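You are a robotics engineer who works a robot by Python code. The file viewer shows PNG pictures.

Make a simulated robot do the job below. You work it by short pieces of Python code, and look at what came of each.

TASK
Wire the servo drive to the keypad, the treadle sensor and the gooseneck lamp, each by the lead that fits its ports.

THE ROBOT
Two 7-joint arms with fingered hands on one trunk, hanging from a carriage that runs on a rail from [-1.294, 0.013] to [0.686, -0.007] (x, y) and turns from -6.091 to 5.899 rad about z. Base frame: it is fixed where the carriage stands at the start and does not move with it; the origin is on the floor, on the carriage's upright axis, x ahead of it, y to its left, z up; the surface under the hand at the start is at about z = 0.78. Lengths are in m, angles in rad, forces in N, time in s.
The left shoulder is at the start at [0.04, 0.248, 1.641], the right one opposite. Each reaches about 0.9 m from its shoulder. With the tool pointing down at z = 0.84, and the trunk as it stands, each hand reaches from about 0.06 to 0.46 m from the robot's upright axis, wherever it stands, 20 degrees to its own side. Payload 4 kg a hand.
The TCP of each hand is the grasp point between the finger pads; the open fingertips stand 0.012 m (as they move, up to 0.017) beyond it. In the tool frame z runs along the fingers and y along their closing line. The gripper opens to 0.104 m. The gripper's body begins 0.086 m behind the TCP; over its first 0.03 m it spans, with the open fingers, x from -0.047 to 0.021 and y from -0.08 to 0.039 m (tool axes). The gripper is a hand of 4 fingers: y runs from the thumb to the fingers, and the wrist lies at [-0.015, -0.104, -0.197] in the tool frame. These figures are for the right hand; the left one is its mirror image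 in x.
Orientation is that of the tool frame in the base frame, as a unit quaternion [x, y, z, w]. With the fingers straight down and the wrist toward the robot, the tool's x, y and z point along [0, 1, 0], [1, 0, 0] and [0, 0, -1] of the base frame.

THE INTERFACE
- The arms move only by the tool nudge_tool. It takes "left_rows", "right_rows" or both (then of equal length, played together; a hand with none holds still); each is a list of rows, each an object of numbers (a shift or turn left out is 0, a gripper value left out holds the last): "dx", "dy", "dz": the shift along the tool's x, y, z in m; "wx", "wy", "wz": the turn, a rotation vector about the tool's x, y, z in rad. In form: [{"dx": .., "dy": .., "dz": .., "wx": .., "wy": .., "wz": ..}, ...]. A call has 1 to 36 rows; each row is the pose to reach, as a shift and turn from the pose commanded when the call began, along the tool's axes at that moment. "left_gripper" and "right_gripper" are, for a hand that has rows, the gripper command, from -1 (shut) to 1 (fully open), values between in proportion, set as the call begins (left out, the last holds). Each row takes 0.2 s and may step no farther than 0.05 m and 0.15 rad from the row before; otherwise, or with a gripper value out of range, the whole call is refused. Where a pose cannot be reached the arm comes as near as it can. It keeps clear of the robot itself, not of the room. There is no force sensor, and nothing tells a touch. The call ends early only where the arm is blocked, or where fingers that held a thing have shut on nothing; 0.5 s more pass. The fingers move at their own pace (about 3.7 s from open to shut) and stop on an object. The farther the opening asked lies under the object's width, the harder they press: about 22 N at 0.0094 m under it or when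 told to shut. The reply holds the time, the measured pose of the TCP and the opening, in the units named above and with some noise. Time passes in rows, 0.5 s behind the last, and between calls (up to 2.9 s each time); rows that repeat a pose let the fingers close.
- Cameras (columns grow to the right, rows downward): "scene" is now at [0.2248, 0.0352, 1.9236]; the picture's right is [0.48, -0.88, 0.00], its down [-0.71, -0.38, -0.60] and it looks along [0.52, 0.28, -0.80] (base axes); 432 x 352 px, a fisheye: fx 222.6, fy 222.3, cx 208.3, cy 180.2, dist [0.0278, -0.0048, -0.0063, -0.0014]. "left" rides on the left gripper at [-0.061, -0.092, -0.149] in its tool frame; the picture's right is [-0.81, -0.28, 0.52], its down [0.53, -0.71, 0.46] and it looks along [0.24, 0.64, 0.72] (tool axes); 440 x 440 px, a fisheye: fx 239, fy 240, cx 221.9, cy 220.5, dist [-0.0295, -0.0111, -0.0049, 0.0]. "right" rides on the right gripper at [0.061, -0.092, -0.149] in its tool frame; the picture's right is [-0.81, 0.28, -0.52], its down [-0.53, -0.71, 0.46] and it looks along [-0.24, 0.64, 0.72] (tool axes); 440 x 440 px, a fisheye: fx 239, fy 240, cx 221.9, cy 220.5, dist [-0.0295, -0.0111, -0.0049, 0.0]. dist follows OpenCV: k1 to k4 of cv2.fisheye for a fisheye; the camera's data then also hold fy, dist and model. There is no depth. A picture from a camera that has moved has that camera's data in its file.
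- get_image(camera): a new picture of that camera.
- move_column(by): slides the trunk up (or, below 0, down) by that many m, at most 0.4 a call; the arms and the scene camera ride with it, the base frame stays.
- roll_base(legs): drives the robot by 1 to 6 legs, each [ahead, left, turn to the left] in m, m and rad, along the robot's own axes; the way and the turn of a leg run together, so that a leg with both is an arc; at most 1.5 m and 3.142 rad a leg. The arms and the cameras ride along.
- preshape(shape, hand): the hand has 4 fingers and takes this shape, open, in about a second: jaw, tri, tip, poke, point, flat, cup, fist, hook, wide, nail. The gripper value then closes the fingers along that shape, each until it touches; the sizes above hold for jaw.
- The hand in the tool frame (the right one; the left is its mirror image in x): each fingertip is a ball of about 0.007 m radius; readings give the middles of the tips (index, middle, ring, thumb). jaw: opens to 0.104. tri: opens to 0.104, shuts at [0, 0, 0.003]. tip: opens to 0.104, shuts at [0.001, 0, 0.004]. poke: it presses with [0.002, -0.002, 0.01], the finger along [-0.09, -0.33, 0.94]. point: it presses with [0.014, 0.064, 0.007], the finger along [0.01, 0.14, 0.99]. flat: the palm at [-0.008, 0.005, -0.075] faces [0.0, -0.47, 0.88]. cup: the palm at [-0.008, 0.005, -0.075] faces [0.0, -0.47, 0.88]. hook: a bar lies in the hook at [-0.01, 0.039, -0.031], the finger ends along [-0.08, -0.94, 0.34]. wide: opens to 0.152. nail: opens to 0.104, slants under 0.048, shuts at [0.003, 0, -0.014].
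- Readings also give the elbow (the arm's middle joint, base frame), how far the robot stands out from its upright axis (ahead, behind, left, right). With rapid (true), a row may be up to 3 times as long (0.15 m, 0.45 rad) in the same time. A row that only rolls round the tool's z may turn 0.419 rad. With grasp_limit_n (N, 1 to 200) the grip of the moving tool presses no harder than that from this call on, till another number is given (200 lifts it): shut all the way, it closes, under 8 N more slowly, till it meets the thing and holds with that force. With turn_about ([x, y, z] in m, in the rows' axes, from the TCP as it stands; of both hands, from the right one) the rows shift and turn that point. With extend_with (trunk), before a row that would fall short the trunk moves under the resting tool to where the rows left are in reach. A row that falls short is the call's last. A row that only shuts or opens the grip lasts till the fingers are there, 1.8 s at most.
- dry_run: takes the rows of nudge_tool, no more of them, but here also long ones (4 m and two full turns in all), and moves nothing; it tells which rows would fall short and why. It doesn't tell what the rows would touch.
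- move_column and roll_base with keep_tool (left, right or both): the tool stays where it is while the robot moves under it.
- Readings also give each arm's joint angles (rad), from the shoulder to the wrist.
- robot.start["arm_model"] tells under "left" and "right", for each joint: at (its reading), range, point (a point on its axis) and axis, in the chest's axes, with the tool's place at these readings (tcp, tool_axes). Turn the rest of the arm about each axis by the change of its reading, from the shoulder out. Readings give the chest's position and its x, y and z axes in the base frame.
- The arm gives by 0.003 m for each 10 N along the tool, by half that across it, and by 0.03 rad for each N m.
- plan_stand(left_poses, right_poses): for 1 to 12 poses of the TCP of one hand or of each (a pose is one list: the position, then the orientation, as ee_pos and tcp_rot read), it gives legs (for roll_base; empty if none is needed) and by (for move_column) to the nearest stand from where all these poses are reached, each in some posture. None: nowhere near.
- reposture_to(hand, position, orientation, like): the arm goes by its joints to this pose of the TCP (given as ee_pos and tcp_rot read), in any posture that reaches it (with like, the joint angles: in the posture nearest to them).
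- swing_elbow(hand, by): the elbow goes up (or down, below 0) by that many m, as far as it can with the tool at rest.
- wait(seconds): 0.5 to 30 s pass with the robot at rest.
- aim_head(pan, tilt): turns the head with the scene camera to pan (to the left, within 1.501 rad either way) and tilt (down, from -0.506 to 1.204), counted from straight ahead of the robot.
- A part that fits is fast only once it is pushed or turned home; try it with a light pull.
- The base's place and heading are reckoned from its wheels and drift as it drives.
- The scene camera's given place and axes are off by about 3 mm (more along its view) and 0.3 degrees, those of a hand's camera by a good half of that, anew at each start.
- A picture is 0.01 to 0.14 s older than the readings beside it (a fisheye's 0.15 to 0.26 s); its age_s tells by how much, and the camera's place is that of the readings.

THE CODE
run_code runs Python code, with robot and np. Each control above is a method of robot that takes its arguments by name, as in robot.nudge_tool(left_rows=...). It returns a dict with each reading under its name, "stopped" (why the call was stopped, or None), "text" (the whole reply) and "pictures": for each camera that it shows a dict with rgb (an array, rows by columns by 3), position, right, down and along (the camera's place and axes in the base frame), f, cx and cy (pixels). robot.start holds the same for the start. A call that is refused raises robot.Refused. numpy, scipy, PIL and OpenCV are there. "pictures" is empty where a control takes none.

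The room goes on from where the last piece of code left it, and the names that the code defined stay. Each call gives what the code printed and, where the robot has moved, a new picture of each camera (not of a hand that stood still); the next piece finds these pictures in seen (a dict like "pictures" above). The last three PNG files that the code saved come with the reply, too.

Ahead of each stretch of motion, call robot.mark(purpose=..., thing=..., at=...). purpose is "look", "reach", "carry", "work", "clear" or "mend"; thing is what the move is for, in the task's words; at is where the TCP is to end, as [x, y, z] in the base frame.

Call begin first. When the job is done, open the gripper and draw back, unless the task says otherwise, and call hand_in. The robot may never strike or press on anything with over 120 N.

Request:
begin()

```text
The code runs in /workdir/runs/start0.
t: 0.0
left_ee_pos: [0.5007, 0.1554, 1.151]
left_tcp_rot: [0.707, 0.707, 0.0, -0.001]
left_opening: 0.1034
left_shape: jaw
left_fingertips: [[-0.0061, 0.0581, 0.0033], [0.0108, 0.058, 0.0045], [0.0275, 0.0609, 0.0], [0.0, -0.0596, 0.0016]]
left_joint angles: [0.012, 0.227, -0.384, 1.812, -0.059, -1.145, 0.464]
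left_elbow: [0.0717, 0.3082, 1.3252]
right_ee_pos: [0.4848, -0.3031, 1.2003]
right_tcp_rot: [0.707, 0.707, 0.0, 0.0]
right_opening: 0.1037
right_shape: jaw
right_fingertips: [[0.0058, 0.058, 0.0025], [-0.0107, 0.0589, 0.0034], [-0.0279, 0.0582, 0.0], [0.0004, -0.0592, 0.0017]]
right_joint angles: [-0.115, 0.4, -0.04, 1.977, 0.279, -1.182, 0.204]
right_elbow: [0.0376, -0.3735, 1.3405]
trunk travel left (down, up): [-0.763, 0.0]
robot x, y, heading: [-0.0011, 0.0036, 0.001]
stands out: [0.576, 0.094, 0.378, 0.442]
chest position: [0.0007, 0.0002, 1.6404]
chest axes: [[1.0, 0.0, 0.0], [0.0, 1.0, 0.0], [0.0, 0.0, 1.0]]
head pan, tilt: [0.497, 0.932]
at 0 s; pictures: scene, right, left
```

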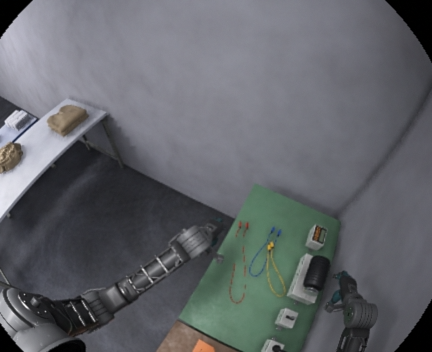

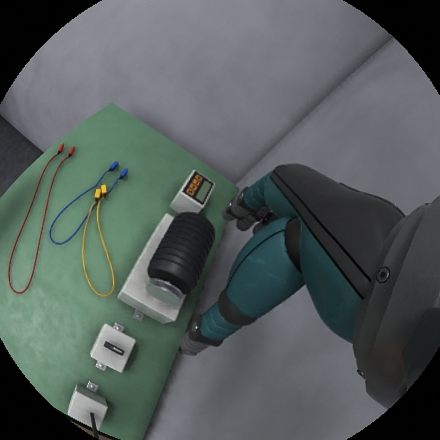

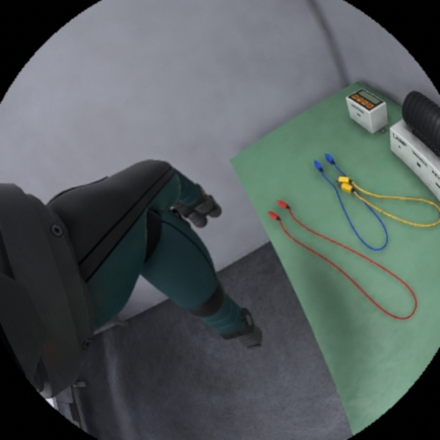

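```python
import numpy as np, cv2, json
from PIL import Image
from scipy.spatial.transform import Rotation as R
S=robot.start
print(S.keys())
for k,v in S['pictures'].items():
    print(k,{a:(b if a!='rgb' else b.shape) for a,b in v.items()})
print(S['arm_model'])
def save(p,name,box=None,sc=3):
    im=Image.fromarray(p['rgb'])
    if box: im=im.crop(box)
    im=im.resize((int(im.width*sc),int(im.height*sc)),Image.BICUBIC)
    im.save(name)
for k,v in S['pictures'].items(): save(v,k+'.png',sc=2.5)
```

```text
dict_keys(['stopped', 'text', 't', 'left_ee_pos', 'left_tcp_rot', 'left_opening', 'left_shape', 'left_fingertips', 'left_joint angles', 'left_elbow', 'right_ee_pos', 'right_tcp_rot', 'right_opening', 'right_shape', 'right_fingertips', 'right_joint angles', 'right_elbow', 'trunk travel left (down, up)', 'robot x, y, heading', 'stands out', 'chest position', 'chest axes', 'head pan, tilt', 'pictures', 'arm_model'])
scene {'position': array([0.2248, 0.0352, 1.9236]), 'right': array([ 0.4777, -0.8785,  0.    ]), 'down': array([-0.7054, -0.3836, -0.596 ]), 'along': array([ 0.5236,  0.2847, -0.803 ]), 'f': 222.6, 'cx': 208.3, 'cy': 180.2, 'fy': 222.3, 'dist': array([ 0.0278, -0.0048, -0.0063, -0.0014]), 'model': 'fisheye', 'age_s': 0.209, 'rgb': (352, 432, 3)}
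right {'position': array([ 0.3935, -0.2413,  1.3503]), 'right': array([ 0.275 , -0.8104,  0.5172]), 'down': array([-0.7144, -0.5323, -0.4542]), 'along': array([ 0.6434, -0.2446, -0.7253]), 'f': 239.0, 'cx': 221.9, 'cy': 220.5, 'fy': 240.0, 'dist': array([-0.0295, -0.0111, -0.0049,  0.    ]), 'model': 'fisheye', 'age_s': 0.158, 'rgb': (440, 440, 3)}
left {'position': array([0.4063, 0.0954, 1.301 ]), 'right': array([-0.275 , -0.8104, -0.5174]), 'down': array([-0.712 ,  0.5332, -0.4567]), 'along': array([ 0.646 ,  0.2428, -0.7237]), 'f': 239.0, 'cx': 221.9, 'cy': 220.5, 'fy': 240.0, 'dist': array([-0.0295, -0.0111, -0.0049,  0.    ]), 'model': 'fisheye', 'age_s': 0.207, 'rgb': (440, 440, 3)}
{'left': {'at': [0.01152, 0.22707, -0.38362, 1.81113, -0.05917, -1.14563, 0.46426], 'range': [[-1.15192, 2.96706], [-0.40143, 2.56563], [-2.56563, 2.56563], [0.03491, 2.51327], [-2.86234, 2.86234], [-2.00713, 2.00713], [-3.00197, 3.00197]], 'point': [[0.04, 0.1765, 0.0], [0.04, 0.2483, 0.0], [0.0411, 0.2702, -0.0948], [0.0722, 0.3101, -0.3184], [0.1804, 0.2683, -0.33], [0.3953, 0.1708, -0.2916], [0.4284, 0.1708, -0.3355]], 'axis': [[0.0, -1.0, 0.0], [0.9999, 0.0, 0.0116], [-0.0113, -0.2252, 0.9743], [-0.3719, -0.9035, -0.2131], [-0.8989, 0.4078, -0.1605], [-0.3575, -0.8941, -0.2697], [-0.6017, -0.0003, 0.7987]], 'slides': [False, False, False, False, False, False, False], 'tcp': [0.4997, 0.1559, -0.4889], 'tool_axes': [[-0.0001, 1.0, 0.0003], [1.0, 0.0001, -0.0001], [-0.0001, 0.0003, -1.0]]}, 'right': {'at': [-0.11554, 0.4002, -0.03927, 1.97798, 0.2789, -1.18229, 0.2042], 'range': [[-1.15192, 2.96706], [-0.40143, 2.56563], [-2.56563, 2.56563], [0.03491, 2.51327], [-2.86234, 2.86234], [-2.00713, 2.00713], [-3.00197, 3.00197]], 'point': [[0.04, -0.1765, 0.0], [0.04, -0.2483, 0.0], [0.0297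, -0.2862, -0.089], [0.036, -0.3736, -0.3008], [0.1522, -0.3631, -0.301], [0.3797, -0.3182, -0.243], [0.4128, -0.3182, -0.2869]], 'axis': [[0.0, -1.0, 0.0], [-0.9933, 0.0, 0.1152], [-0.1061, -0.3897, -0.9148], [0.0839, -0.9202, 0.3822], [0.9518, 0.1876, 0.2426], [0.1619, -0.9792, 0.122], [0.6016, -0.0001, -0.7988]], 'slides': [False, False, False, False, False, False, False], 'tcp': [0.4841, -0.3032, -0.4403], 'tool_axes': [[0.0001, 1.0, 0.0], [1.0, -0.0001, -0.0003], [-0.0003, 0.0, -1.0]]}}
at 0 s; pictures: scene.png, right.png, left.png
```

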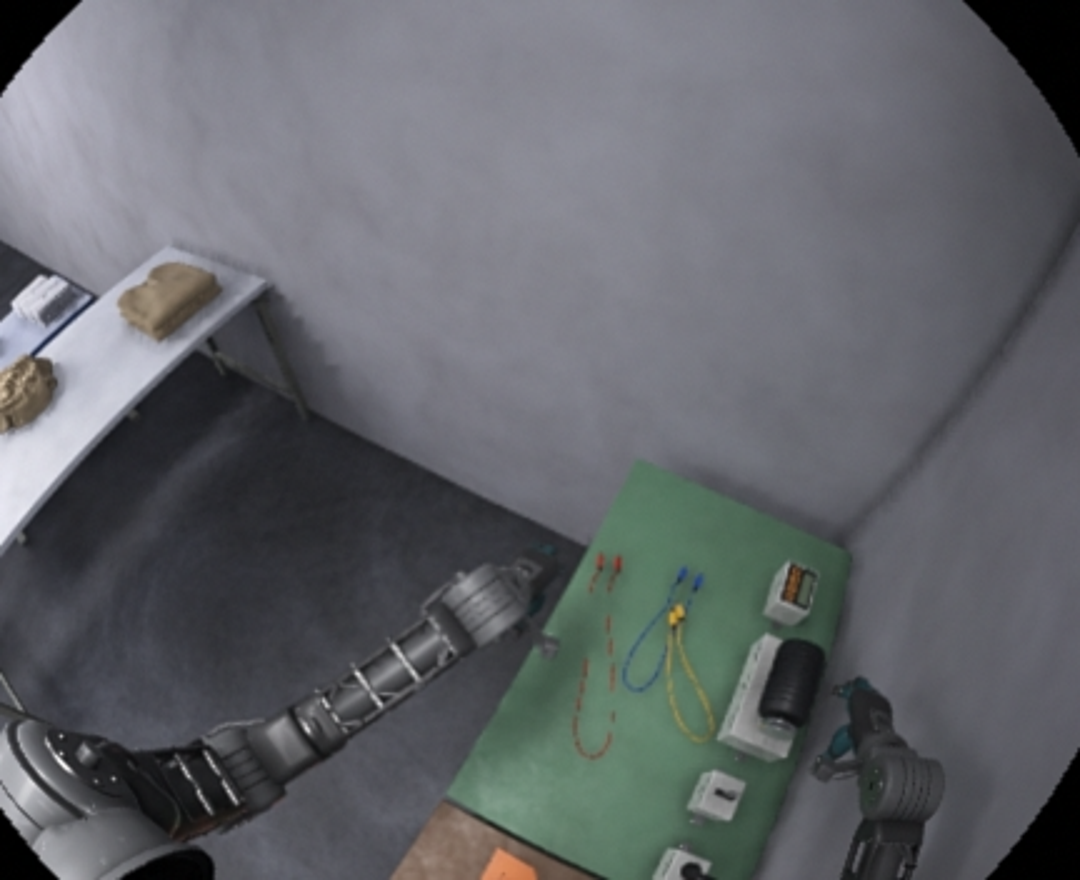

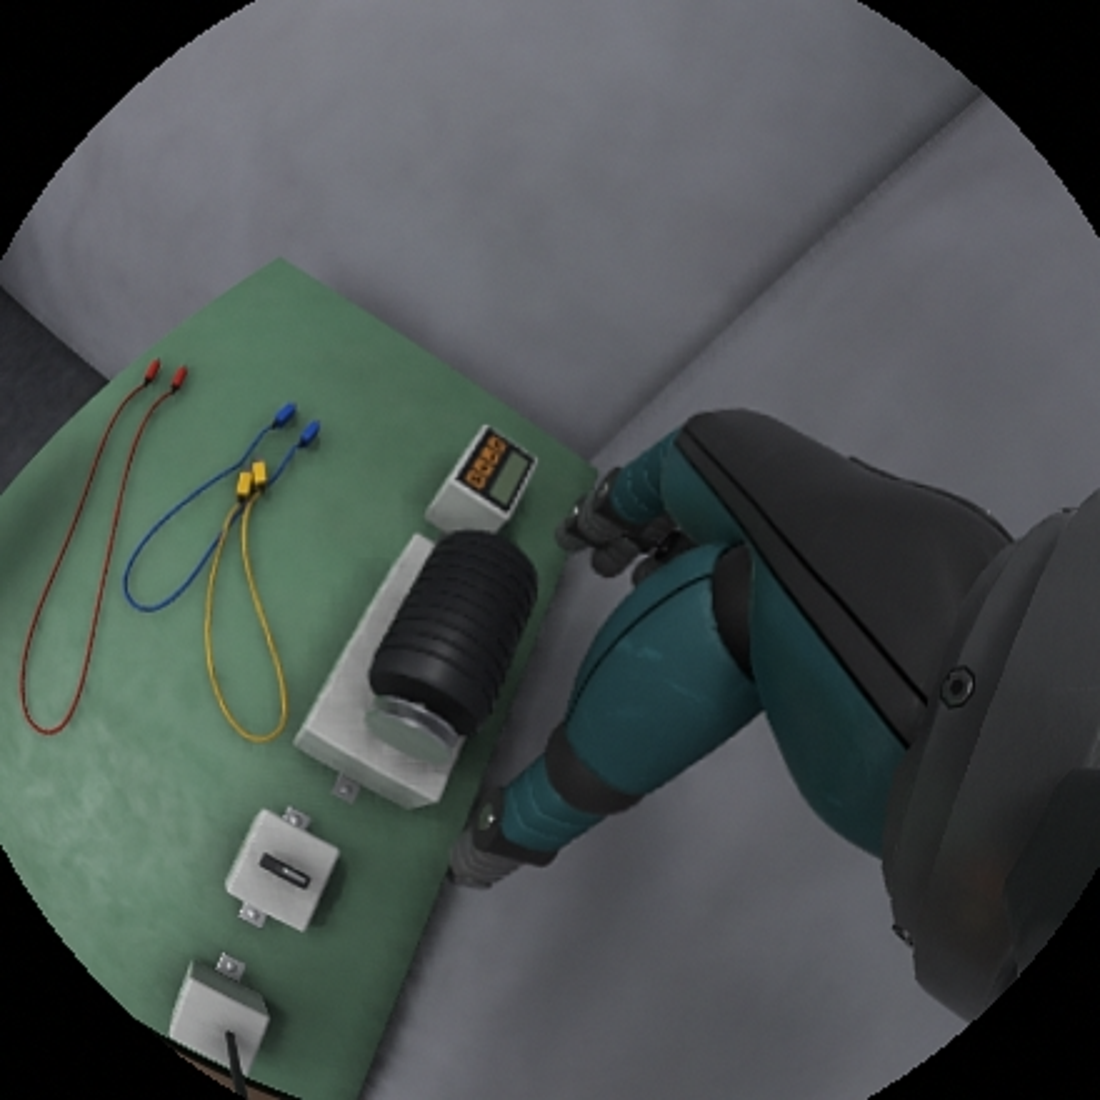

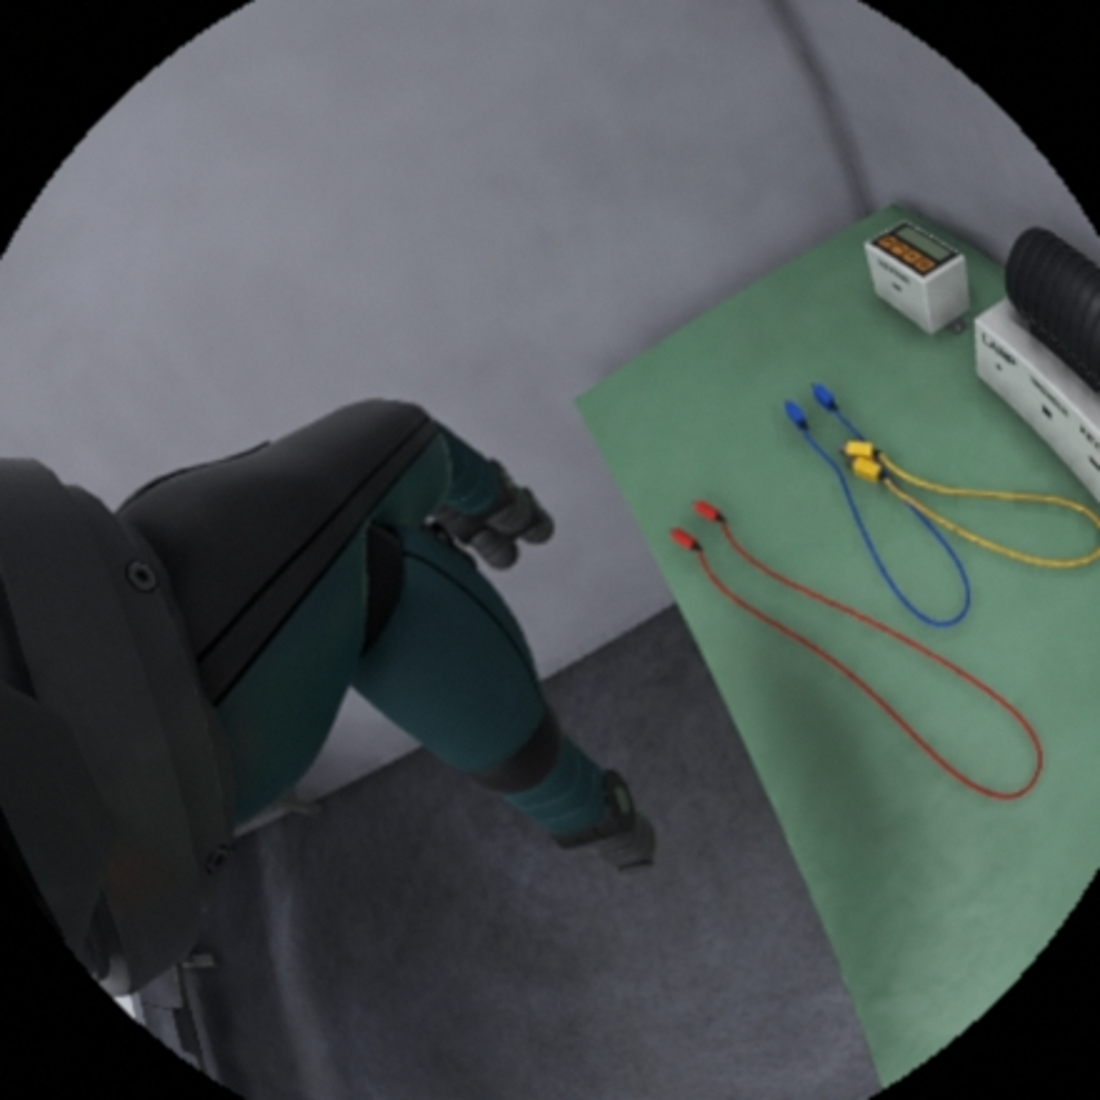

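```python
def KD(p):
    return np.array([[p['f'],0,p['cx']],[0,p['fy'],p['cy']],[0,0,1.]]),np.array(p['dist'],float)
def camR(p):
    M=np.stack([p['right'],p['down'],p['along']],1)
    u,s,vt=np.linalg.svd(M); return u@vt
def proj(p,X):
    X=np.atleast_2d(np.array(X,float)); c=(X-p['position'])@camR(p)
    r=np.hypot(c[:,0],c[:,1]); th=np.arctan2(r,c[:,2]); k=p['dist']
    td=th*(1+k[0]*th**2+k[1]*th**4+k[2]*th**6+k[3]*th**8)
    s=td/np.maximum(r,1e-9)
    uv=np.stack([p['cx']+p['f']*s*c[:,0],p['cy']+p['fy']*s*c[:,1]],1)
    uv[th>1.35]=-1000
    return uv
def ray(p,uv):
    x=(uv[0]-p['cx'])/p['f']; y=(uv[1]-p['cy'])/p['fy']; td=np.hypot(x,y); k=p['dist']; th=td
    for i in range(20):
        f=th*(1+k[0]*th**2+k[1]*th**4+k[2]*th**6+k[3]*th**8)-td
        df=1+3*k[0]*th**2+5*k[1]*th**4+7*k[2]*th**6+9*k[3]*th**8
        th-=f/df
    s=np.sin(th)/max(td,1e-9)
    return camR(p)@np.array([x*s,y*s,np.cos(th)])
def hit(p,uv,val=0.78,ax=2):
    d=ray(p,uv); return p['position']+d*(val-p['position'][ax])/d[ax]
def tri(obs):
    A=np.zeros((3,3));b=np.zeros(3)
    for p,uv in obs:
        d=ray(p,uv);M=np.eye(3)-np.outer(d,d);A+=M;b+=M@p['position']
    X=np.linalg.solve(A,b)
    return X,[np.round(proj(p,X)[0]-uv,1) for p,uv in obs]
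def plane_view(p,o,eu,ev,W,H,res,interp=cv2.INTER_CUBIC):
    o=np.array(o,float);eu=np.array(eu,float);ev=np.array(ev,float)
    U,V=np.meshgrid(np.arange(W),np.arange(H))
    X=o+U.reshape(-1,1)*res*eu+V.reshape(-1,1)*res*ev
    uv=proj(p,X).astype(np.float32)
    return cv2.remap(p['rgb'],uv[:,0].reshape(H,W),uv[:,1].reshape(H,W),interp)
def top(p,x0,x1,y0,y1,z=0.78,res=0.001,grid=0.1):
    # image right = +x , image up = +y
    W=int((x1-x0)/res);H=int((y1-y0)/res)
    im=plane_view(p,[x0,y1,z],[1,0,0],[0,-1,0],W,H,res).copy()
    if grid:
        for x in np.arange(np.ceil(x0/grid)*grid,x1,grid):
            u=int(round((x-x0)/res)); cv2.line(im,(u,0),(u,12),(255,255,255),1); cv2.putText(im,'%.2f'%x,(u+2,22),0,0.4,(255,255,0),1)
            for y in np.arange(np.ceil(y0/grid)*grid,y1,grid):
                v=int(round((y1-y)/res)); cv2.drawMarker(im,(u,v),(255,255,255),cv2.MARKER_CROSS,5,1)
        for y in np.arange(np.ceil(y0/grid)*grid,y1,grid):
            v=int(round((y1-y)/res)); cv2.putText(im,'%.2f'%y,(2,v),0,0.4,(255,255,0),1)
    return im
P0=S['pictures']
for k in P0: Image.fromarray(top(P0[k],0.0,1.1,-0.5,0.3)).save(k+'.png')
```

```text
at 0 s; pictures: scene.png, right.png, left.png
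```

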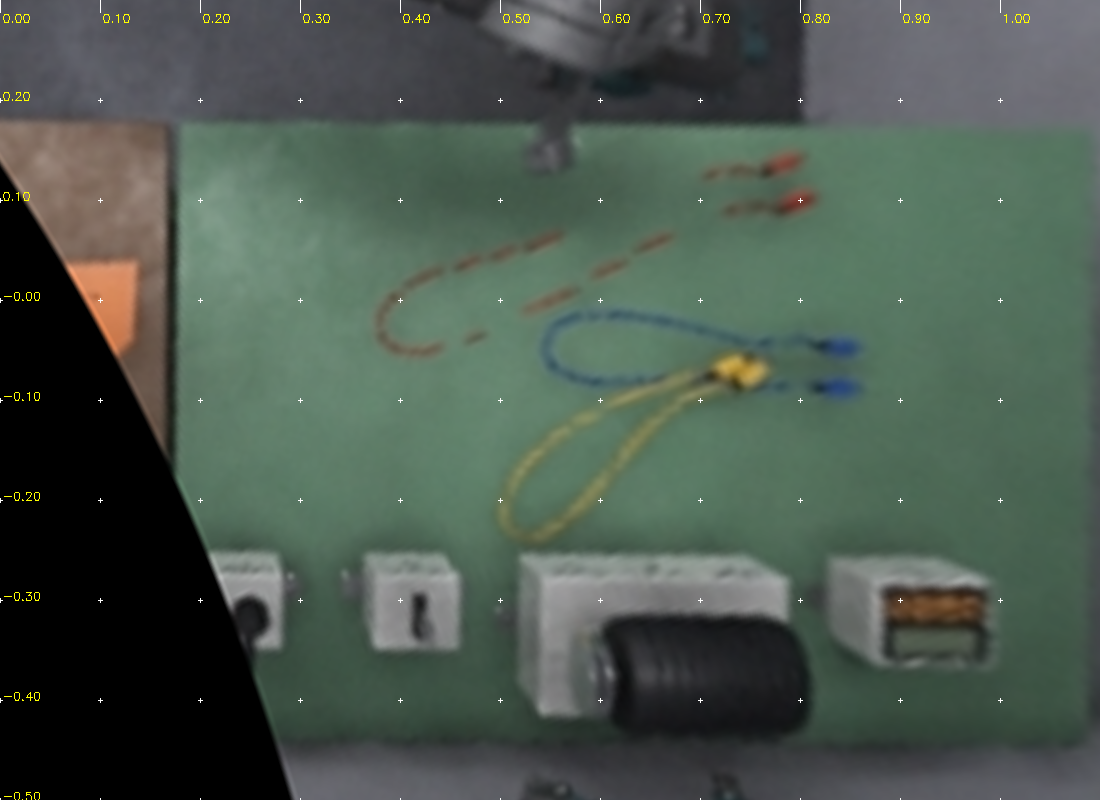

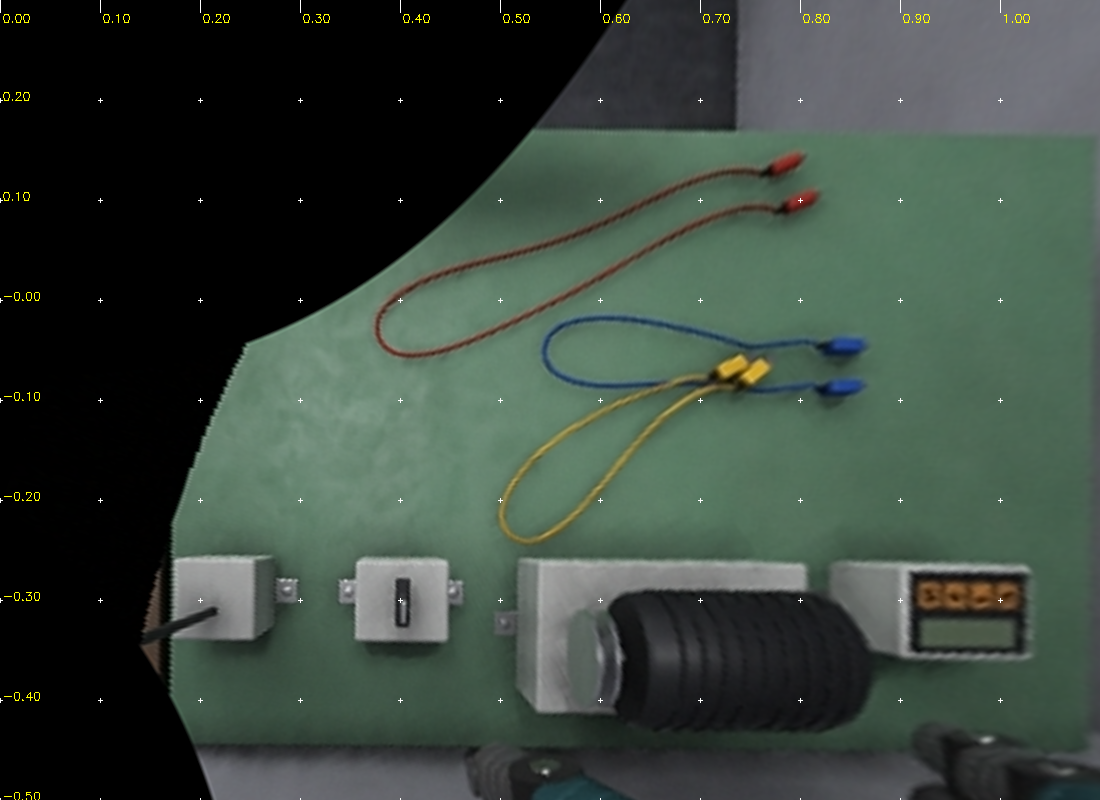

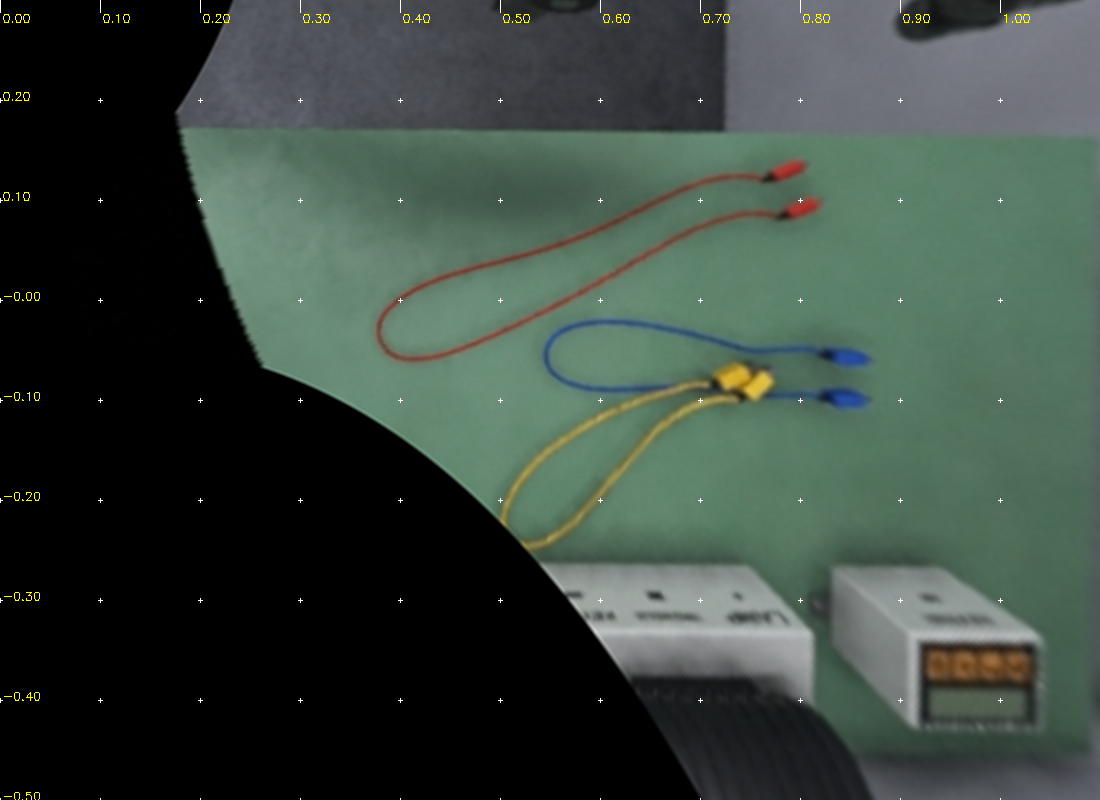

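```python
robot.mark(purpose="look",thing="servo drive, keypad, treadle sensor, gooseneck lamp and leads",at=[0.55,-0.15,0.8])
r=robot.aim_head(pan=-0.45,tilt=1.2)
print(r['text'])
def avg(cam,n=6):
    ps=[robot.get_image(camera=cam) for i in range(n)]
    qs=[q['pictures'][cam] for q in ps]
    p=dict(qs[-1])
    p['f32']=np.mean([q['rgb'].astype(np.float32) for q in qs],0)
    p['rgb']=np.clip(p['f32']+0.5,0,255).astype(np.uint8)
    for k in ['position','right','down','along']: p[k]=np.mean([q[k] for q in qs],0)
    p['sd']=np.std([q['position'] for q in qs],0)
    p['raw']=ps[-1]
    return p
s1=avg('scene'); print(s1['raw']['text'], s1['sd'], s1['raw'].keys())
save(s1,'scene.png',sc=2.5)
l0=avg('left'); r0=avg('right'); print(l0['sd'],l0['position'],r0['position'])
save(l0,'left.png',box=(250,70,440,240),sc=6)
save(r0,'right.png',box=(40,130,160,220),sc=9)
```

```text
t: 1.6
left_ee_pos: [0.5007, 0.1554, 1.151]
left_tcp_rot: [0.707, 0.707, 0.0, -0.001]
left_opening: 0.1034
left_shape: jaw
left_fingertips: [[-0.0061, 0.0581, 0.0033], [0.0108, 0.058, 0.0045], [0.0275, 0.0609, 0.0], [0.0, -0.0596, 0.0016]]
left_joint angles: [0.012, 0.227, -0.384, 1.812, -0.059, -1.145, 0.464]
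left_elbow: [0.0717, 0.3082, 1.3252]
right_ee_pos: [0.4848, -0.3031, 1.2003]
right_tcp_rot: [0.707, 0.707, 0.0, 0.0]
right_opening: 0.1037
right_shape: jaw
right_fingertips: [[0.0058, 0.058, 0.0025], [-0.0107, 0.0589, 0.0034], [-0.0279, 0.0582, 0.0], [0.0004, -0.0592, 0.0017]]
right_joint angles: [-0.115, 0.4, -0.04, 1.977, 0.279, -1.182, 0.204]
right_elbow: [0.0376, -0.3735, 1.3405]
trunk travel left (down, up): [-0.763, 0.0]
robot x, y, heading: [-0.0011, 0.0036, 0.001]
stands out: [0.576, 0.094, 0.378, 0.442]
chest position: [0.0007, 0.0002, 1.6404]
chest axes: [[1.0, 0.0, 0.0], [0.0, 1.0, 0.0], [0.0, 0.0, 1.0]]
head pan, tilt: [-0.45, 1.197]
taken [0. 0. 0.] dict_keys(['stopped', 'text', 'taken', 'pictures'])
[5.55111512e-17 0.00000000e+00 0.00000000e+00] [0.4063 0.0954 1.301 ] [ 0.3935 -0.2413  1.3503]
at 2 s; pictures: scene, scene.png, left.png, right.png
```

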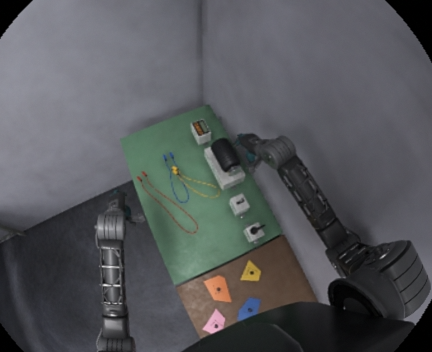

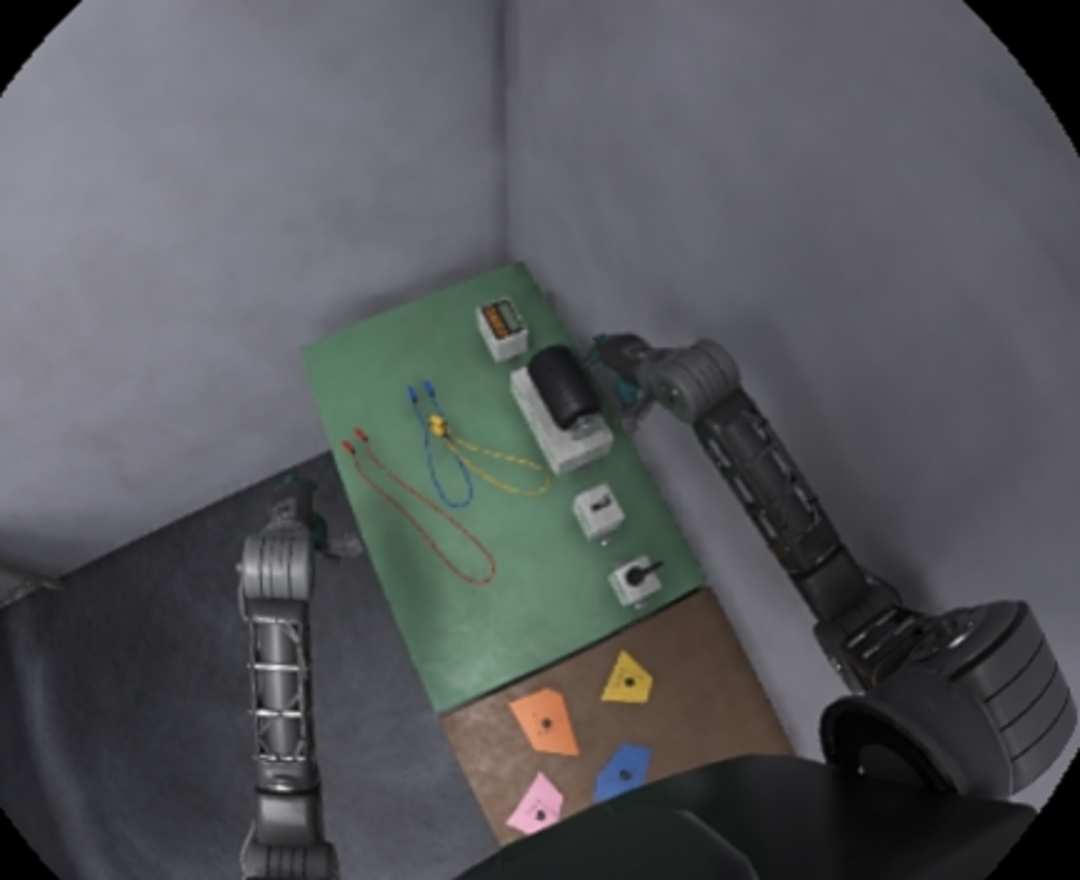

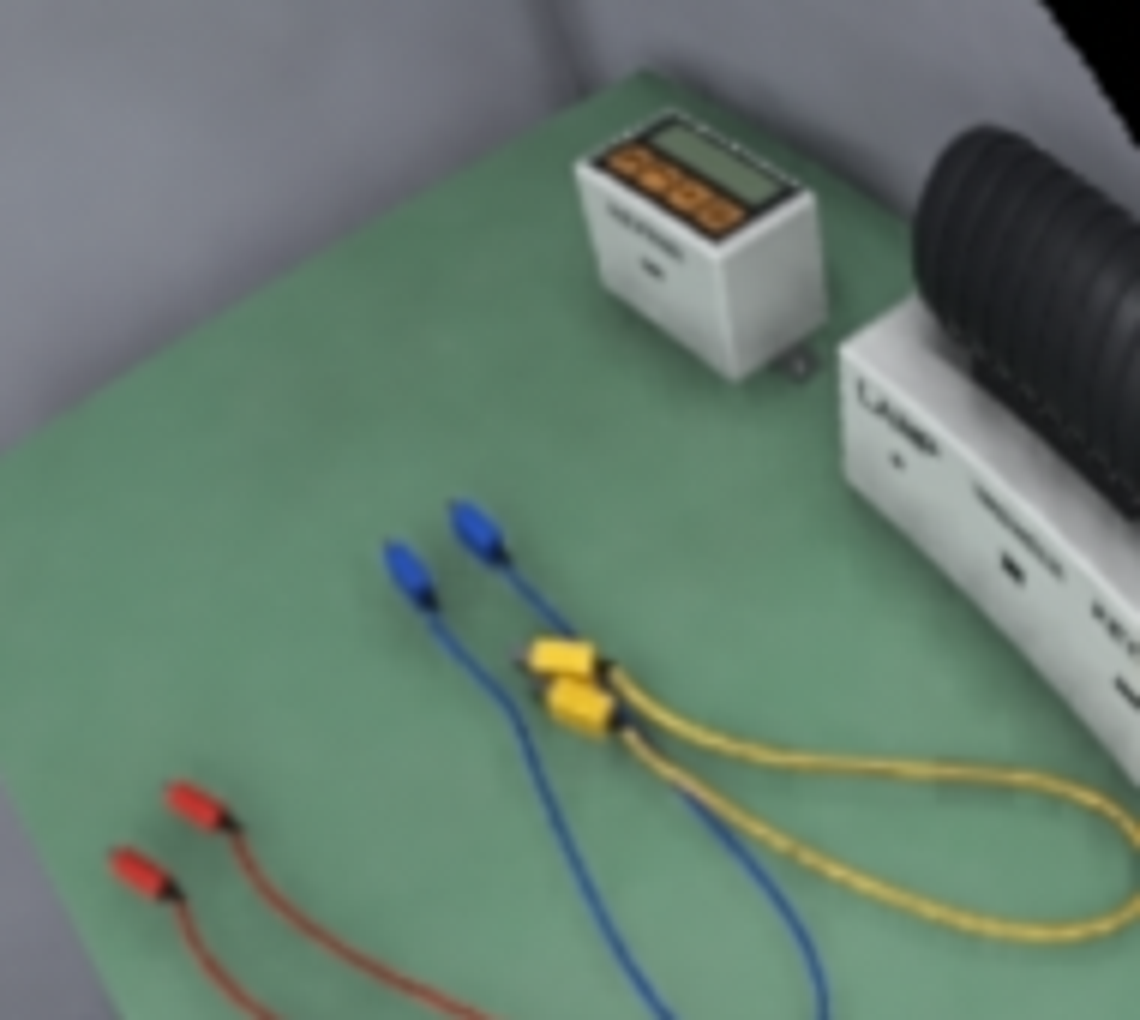

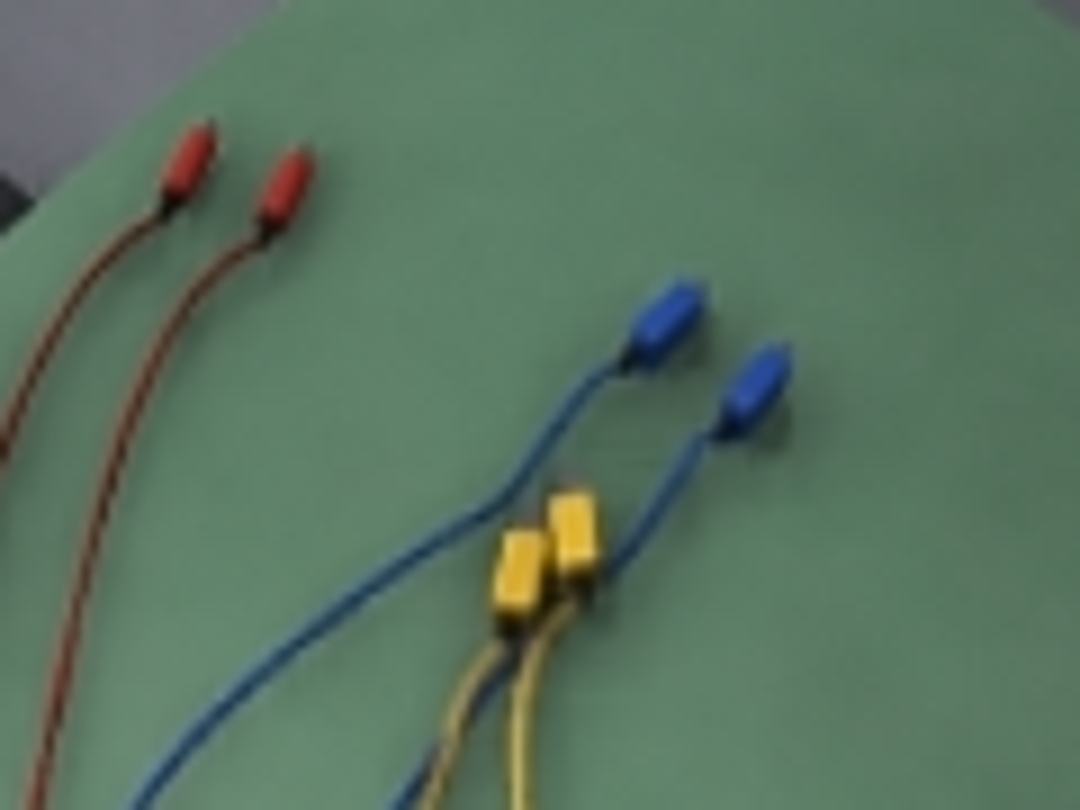

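```python
def L(u,v): return (250+(u+0.5)/6-0.5,70+(v+0.5)/6-0.5)
def Rr(u,v): return (40+(u+0.5)/9-0.5,130+(v+0.5)/9-0.5)
for n,a,b in [('red1',(140,872),(190,163)),('red2',(196,805),(286,188)),('blue1',(408,570),(667,322)),('blue2',(477,531),(757,390)),('yelA',(580,706),(521,572)),('yelB',(562,658),(574,530))]:
    print(n,tri([(l0,L(*a)),(r0,Rr(*b))]))
for n,a in [('kp bl',(603,284)),('kp br',(733,380)),('dr bl',(848,480))]: print(n,hit(l0,L(*a)))
for n,a in [('kp port',(653,268)),('kp tl',(578,163)),('kp tr',(720,253)),('dr tl',(842,348)),('lamp',(897,461)),('treadle',(1013,568)),('key',(1132,692))]: print(n,hit(l0,L(*a),-0.265,1))
Image.fromarray(top(s1,-0.1,1.15,-0.55,0.3)).save('scene.png')
save(s1,'a.png',box=(180,110,290,260),sc=7)
Image.fromarray(plane_view(l0,[1.0,-0.265,1.0],[-1,0,0],[0,0,-1],1000,500,0.0005)).save('b.png')
```

```text
red1 (array([0.77829644, 0.12884134, 0.79125546]), [array([0.1, 0.2]), array([ 0.1, -0.1])])
red2 (array([0.79201428, 0.09211192, 0.79201742]), [array([0.1, 0.1]), array([ 0.1, -0.1])])
blue1 (array([ 0.83132247, -0.0522593 ,  0.7983943 ]), [array([0.2, 0.3]), array([ 0.2, -0.3])])
blue2 (array([ 0.82985072, -0.09201841,  0.79644501]), [array([0.2, 0.2]), array([ 0.1, -0.2])])
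yelA (array([ 0.72328237, -0.07125002,  0.79365273]), [array([-0. , -0.1]), array([-0. ,  0.1])])
yelB (array([ 0.74287339, -0.0775218 ,  0.8004466 ]), [array([0.1, 0.2]), array([ 0.1, -0.2])])
kp bl [ 0.93988931 -0.26710589  0.78      ]
kp br [ 0.83348042 -0.26757128  0.78      ]
dr bl [ 0.74537881 -0.26542006  0.78      ]
kp port [ 0.88511689 -0.265       0.82443135]
kp tl [ 0.93206396 -0.265       0.86843463]
kp tr [ 0.82656293 -0.265       0.86809397]
dr tl [ 0.74597061 -0.265       0.86333083]
lamp [ 0.71112676 -0.265       0.82121816]
treadle [ 0.63518429 -0.265       0.82134583]
key [ 0.55790519 -0.265       0.82251269]
at 2 s; pictures: scene.png, a.png, b.png
```

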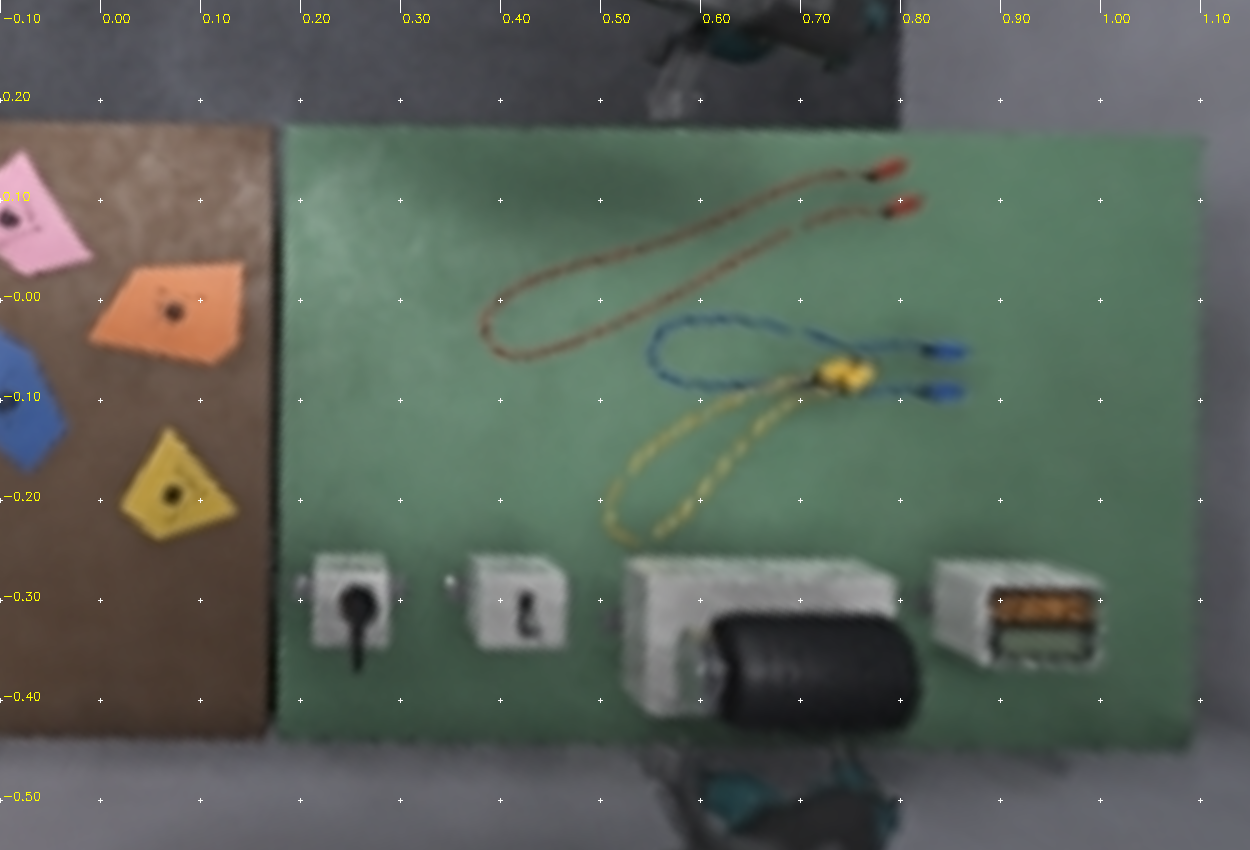

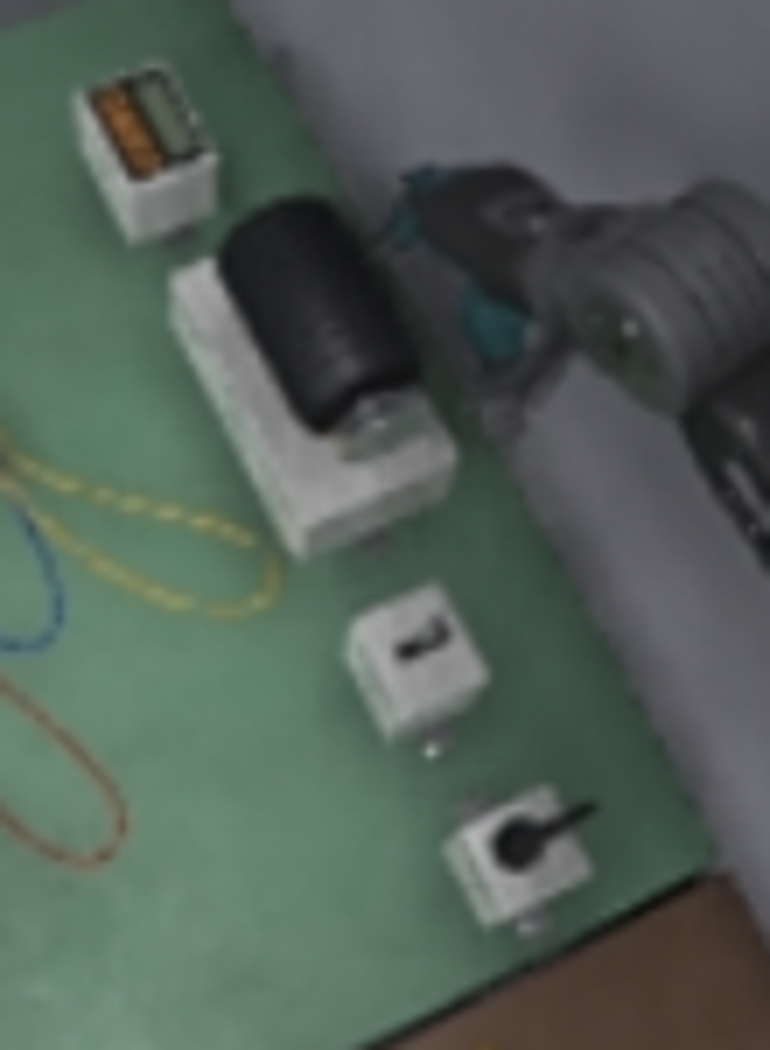

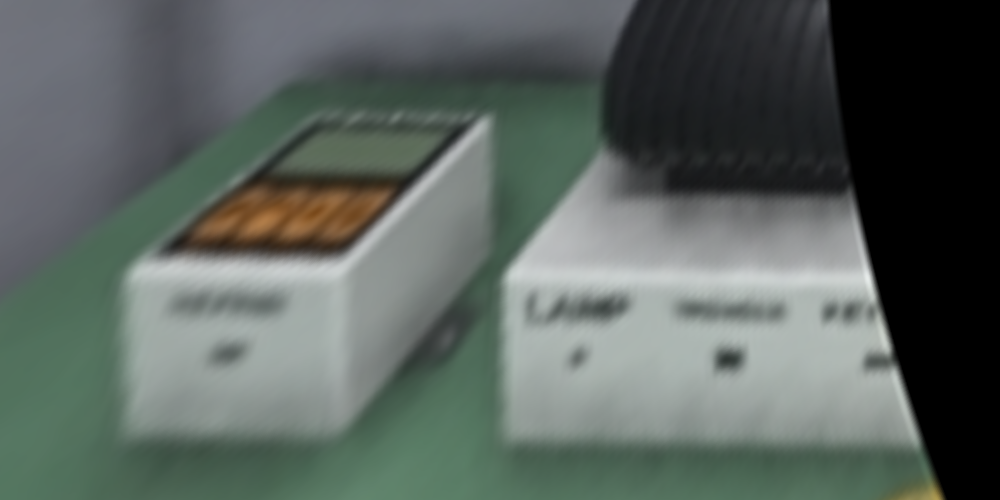

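```python
from scipy.optimize import least_squares
np.set_printoptions(precision=4,suppress=True,linewidth=160)
AM=S['arm_model']
def rot(v):
    return cv2.Rodrigues(np.array(v,float))[0]
def fk(h,q,pts=False):
    m=AM[h];Rm=np.eye(3);t=np.zeros(3);P=[]
    for i in range(7):
        a=np.array(m['axis'][i]);a/=np.linalg.norm(a);p=np.array(m['point'][i])
        P.append(Rm@p+t)
        Ri=rot(a*(q[i]-m['at'][i]))
        t=t+Rm@(p-Ri@p);Rm=Rm@Ri
    T=np.array(m['tool_axes']).T
    out=(Rm@np.array(m['tcp'])+t,Rm@T)
    return out+(np.array(P),) if pts else out
Z=np.array([0,0,1.])
def Rz(a): return rot([0,0,a])
def ik(h,pos,Rt,stand,q0=None,w=0.002):
    bx,hd,zc=stand;C=np.array([bx,0,zc]);Rb=Rz(hd)
    p=Rb.T@(np.array(pos)-C);Rr_=Rb.T@Rt
    rg=np.array(AM[h]['range']);q0=np.array(AM[h]['at'] if q0 is None else q0)
    q0=np.clip(q0,rg[:,0]+0.06,rg[:,1]-0.06)
    def f(q):
        a,b=fk(h,q);return np.r_[a-p,0.2*R.from_matrix(b@Rr_.T).as_rotvec(),w*(q-q0)]
    s=least_squares(f,q0,bounds=(rg[:,0]+0.05,rg[:,1]-0.05),max_nfev=60)
    P=fk(h,s.x,True)[2]@Rb.T+C
    return s.x,np.linalg.norm(s.fun[:6]),P
def Rleft(head,tilt):
    # left tool frame for a plug pointing along heading 'head', fingers leaning toward the nose by tilt
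    a=np.array([np.cos(head),np.sin(head),0]);z=np.sin(tilt)*a-np.cos(tilt)*Z;x=-(np.cos(tilt)*a+np.sin(tilt)*Z)
    return np.stack([x,np.cross(z,x),z],1)
d=np.radians
def follow(h,way,stand,q0=None,n=6,pr=True):
    q=np.array(AM[h]['at'] if q0 is None else q0)
    bx,hd,zc=stand;p,Rm=fk(h,q);p=Rz(hd)@p+[bx,0,zc];Rm=Rz(hd)@Rm
    for nm,pp,RR in way:
        dv=R.from_matrix(RR@Rm.T).as_rotvec()
        for s in np.linspace(0,1,n+1)[1:]:
            q,e,P=ik(h,p+(np.array(pp)-p)*s,rot(dv*s)@Rm,stand,q)
        p=np.array(pp);Rm=RR
        if pr: print('  ',nm,np.round(q,2),'err %.4f'%e,'elb',np.round(P[3],2),'wr',np.round(P[5],2))
    return q
t=d(10)
way=[('yel',[0.74,-0.078,0.80],Rleft(d(45),t)),('mid',[0.7,-0.12,0.85],Rleft(d(-20),t)),('drT',[0.635,-0.24,0.83],Rleft(d(-90),t)),('trd',[0.40,-0.24,0.83],Rleft(d(-90),t)),('blue',[0.83,-0.09,0.795],Rleft(0,t)),('kp',[0.885,-0.24,0.83],Rleft(d(-90),t)),('red',[0.78,0.13,0.795],Rleft(d(25),t)),('lamp',[0.24,-0.24,0.83],Rleft(d(-90),t))]
for st in [(0.35,0,1.45),(0.3,d(-30),1.45),(0.3,d(-45),1.5),(0.3,d(-60),1.5)]:
    print(st);follow('left',way,st)
```

```text
(0.35, 0, 1.45)
   yel [ 0.36 -0.35 -0.65  0.73 -0.13 -1.66  2.95] err 0.0775 elb [0.52 0.12 1.18] wr [ 0.75 -0.1   1.03]
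   mid [ 0.52 -0.35 -1.58  0.79  0.11 -1.69  2.7 ] err 0.0011 elb [0.53 0.11 1.19] wr [ 0.62 -0.2   1.04]
   drT [ 0.59 -0.33 -1.99  0.95  0.02 -1.15  2.07] err 0.0000 elb [0.55 0.12 1.2 ] wr [ 0.53 -0.19  1.02]
   trd [ 0.15 -0.35 -2.09  1.02 -0.34 -1.44  2.19] err 0.0000 elb [0.42 0.11 1.16] wr [ 0.3  -0.19  1.02]
   blue [ 0.69 -0.35 -1.57  0.47  0.4  -1.34  2.8 ] err 0.0565 elb [0.58 0.11 1.22] wr [ 0.74 -0.13  1.02]
   kp [ 0.72 -0.35 -1.57  0.49  0.05 -0.6   1.67] err 0.0525 elb [0.58 0.11 1.23] wr [ 0.75 -0.13  1.04]
   red [ 0.53  0.   -1.16  0.78  0.23 -1.66  2.95] err 0.0000 elb [0.56 0.22 1.18] wr [0.78 0.01 0.99]
   lamp [-0.52 -0.35 -1.6   0.71 -1.27 -1.25  2.18] err 0.0064 elb [0.24 0.11 1.2 ] wr [ 0.14 -0.18  1.02]
(0.3, np.float64(-0.5235987755982988), 1.45)
   yel [ 0.44 -0.35  0.31  0.71 -0.69 -1.7   2.95] err 0.0296 elb [0.54 0.03 1.18] wr [ 0.78 -0.16  1.  ]
   mid [ 0.05 -0.25 -0.44  1.21 -0.8  -1.68  2.34] err 0.0000 elb [0.45 0.09 1.14] wr [ 0.62 -0.2   1.04]
   drT [ 0.05 -0.06 -0.86  1.27 -0.67 -1.15  1.67] err 0.0000 elb [0.47 0.14 1.13] wr [ 0.53 -0.19  1.02]
   trd [-0.21 -0.23 -1.15  1.16 -0.98 -1.33  1.99] err 0.0000 elb [0.36 0.13 1.14] wr [ 0.3  -0.19  1.02]
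   blue [ 0.7  -0.24 -0.21  0.19 -0.58 -1.37  2.72] err 0.0048 elb [0.61 0.01 1.23] wr [ 0.78 -0.19  0.99]
   kp [ 0.54 -0.09 -0.56  0.65 -0.43 -0.75  1.41] err 0.0000 elb [0.6  0.06 1.19] wr [ 0.78 -0.19  1.02]
   red [ 0.05 -0.07  0.11  1.21 -0.6  -1.68  2.57] err 0.0000 elb [0.49 0.16 1.13] wr [0.78 0.01 0.99]
   lamp [-0.19 -0.35 -1.57  0.92 -0.82 -1.47  2.32] err 0.0205 elb [0.34 0.1  1.16] wr [ 0.15 -0.17  1.03]
(0.3, np.float64(-0.7853981633974483), 1.5)
   yel [ 0.56 -0.35  1.12  0.66 -1.21 -1.45  2.95] err 0.0147 elb [ 0.57 -0.04  1.24] wr [ 0.79 -0.17  1.  ]
   mid [-0.06 -0.33 -0.04  1.23 -0.97 -1.5   2.36] err 0.0000 elb [0.44 0.06 1.19] wr [ 0.62 -0.2   1.04]
   drT [-0.12 -0.13 -0.47  1.24 -0.91 -0.98  1.72] err 0.0000 elb [0.45 0.12 1.18] wr [ 0.53 -0.19  1.02]
   trd [-0.29 -0.34 -0.77  1.01 -1.24 -1.18  2.14] err 0.0000 elb [0.37 0.1  1.21] wr [ 0.3  -0.19  1.02]
   blue [ 0.52 -0.09  0.13  0.37 -0.74 -1.34  2.72] err 0.0001 elb [ 0.62 -0.    1.23] wr [ 0.78 -0.19  0.99]
   kp [ 0.34  0.04 -0.27  0.79 -0.55 -0.71  1.46] err 0.0000 elb [0.6  0.05 1.2 ] wr [ 0.78 -0.19  1.02]
   red [-0.04 -0.09  0.45  1.17 -0.62 -1.51  2.59] err 0.0000 elb [0.5  0.12 1.17] wr [0.78 0.01 0.99]
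   lamp [-0.04 -0.35 -1.57  0.81 -0.58 -1.44  2.55] err 0.0348 elb [0.4  0.06 1.21] wr [ 0.17 -0.16  1.04]
(0.3, np.float64(-1.0471975511965976), 1.5)
   yel [ 0.34  0.54 -0.96  0.96  1.04 -1.51 -2.55] err 0.0000 elb [0.72 0.07 1.23] wr [ 0.78 -0.19  0.99]
   mid [ 0.45  0.61 -1.4   1.44  0.61 -1.68 -2.92] err 0.0000 elb [0.74 0.06 1.25] wr [ 0.62 -0.2   1.04]
   drT [ 1.04  0.2  -2.52  1.45  0.5  -1.27 -2.95] err 0.0277 elb [ 0.71 -0.12  1.31] wr [ 0.53 -0.17  1.02]
   trd [ 0.85 -0.3  -2.52  1.2   0.8  -1.45 -2.95] err 0.0167 elb [ 0.54 -0.15  1.28] wr [ 0.3  -0.18  1.03]
   blue [ 0.87  0.52 -2.13  0.9   1.43 -1.16 -2.94] err 0.0000 elb [ 0.76 -0.03  1.3 ] wr [ 0.78 -0.19  0.99]
   kp [ 1.04  0.56 -2.52  1.12  0.11 -0.73 -2.95] err 0.0480 elb [ 0.79 -0.03  1.34] wr [ 0.78 -0.14  1.  ]
   red [ 0.79  0.9  -2.26  1.31  1.48 -0.86 -2.56] err 0.0000 elb [0.81 0.09 1.33] wr [0.78 0.01 0.99]
   lamp [ 0.55 -0.35 -2.3   1.07  0.46 -1.51 -2.95] err 0.0649 elb [ 0.49 -0.1   1.24] wr [ 0.2  -0.14  1.04]
at 2 s; pictures: none, as the robot has not moved
```

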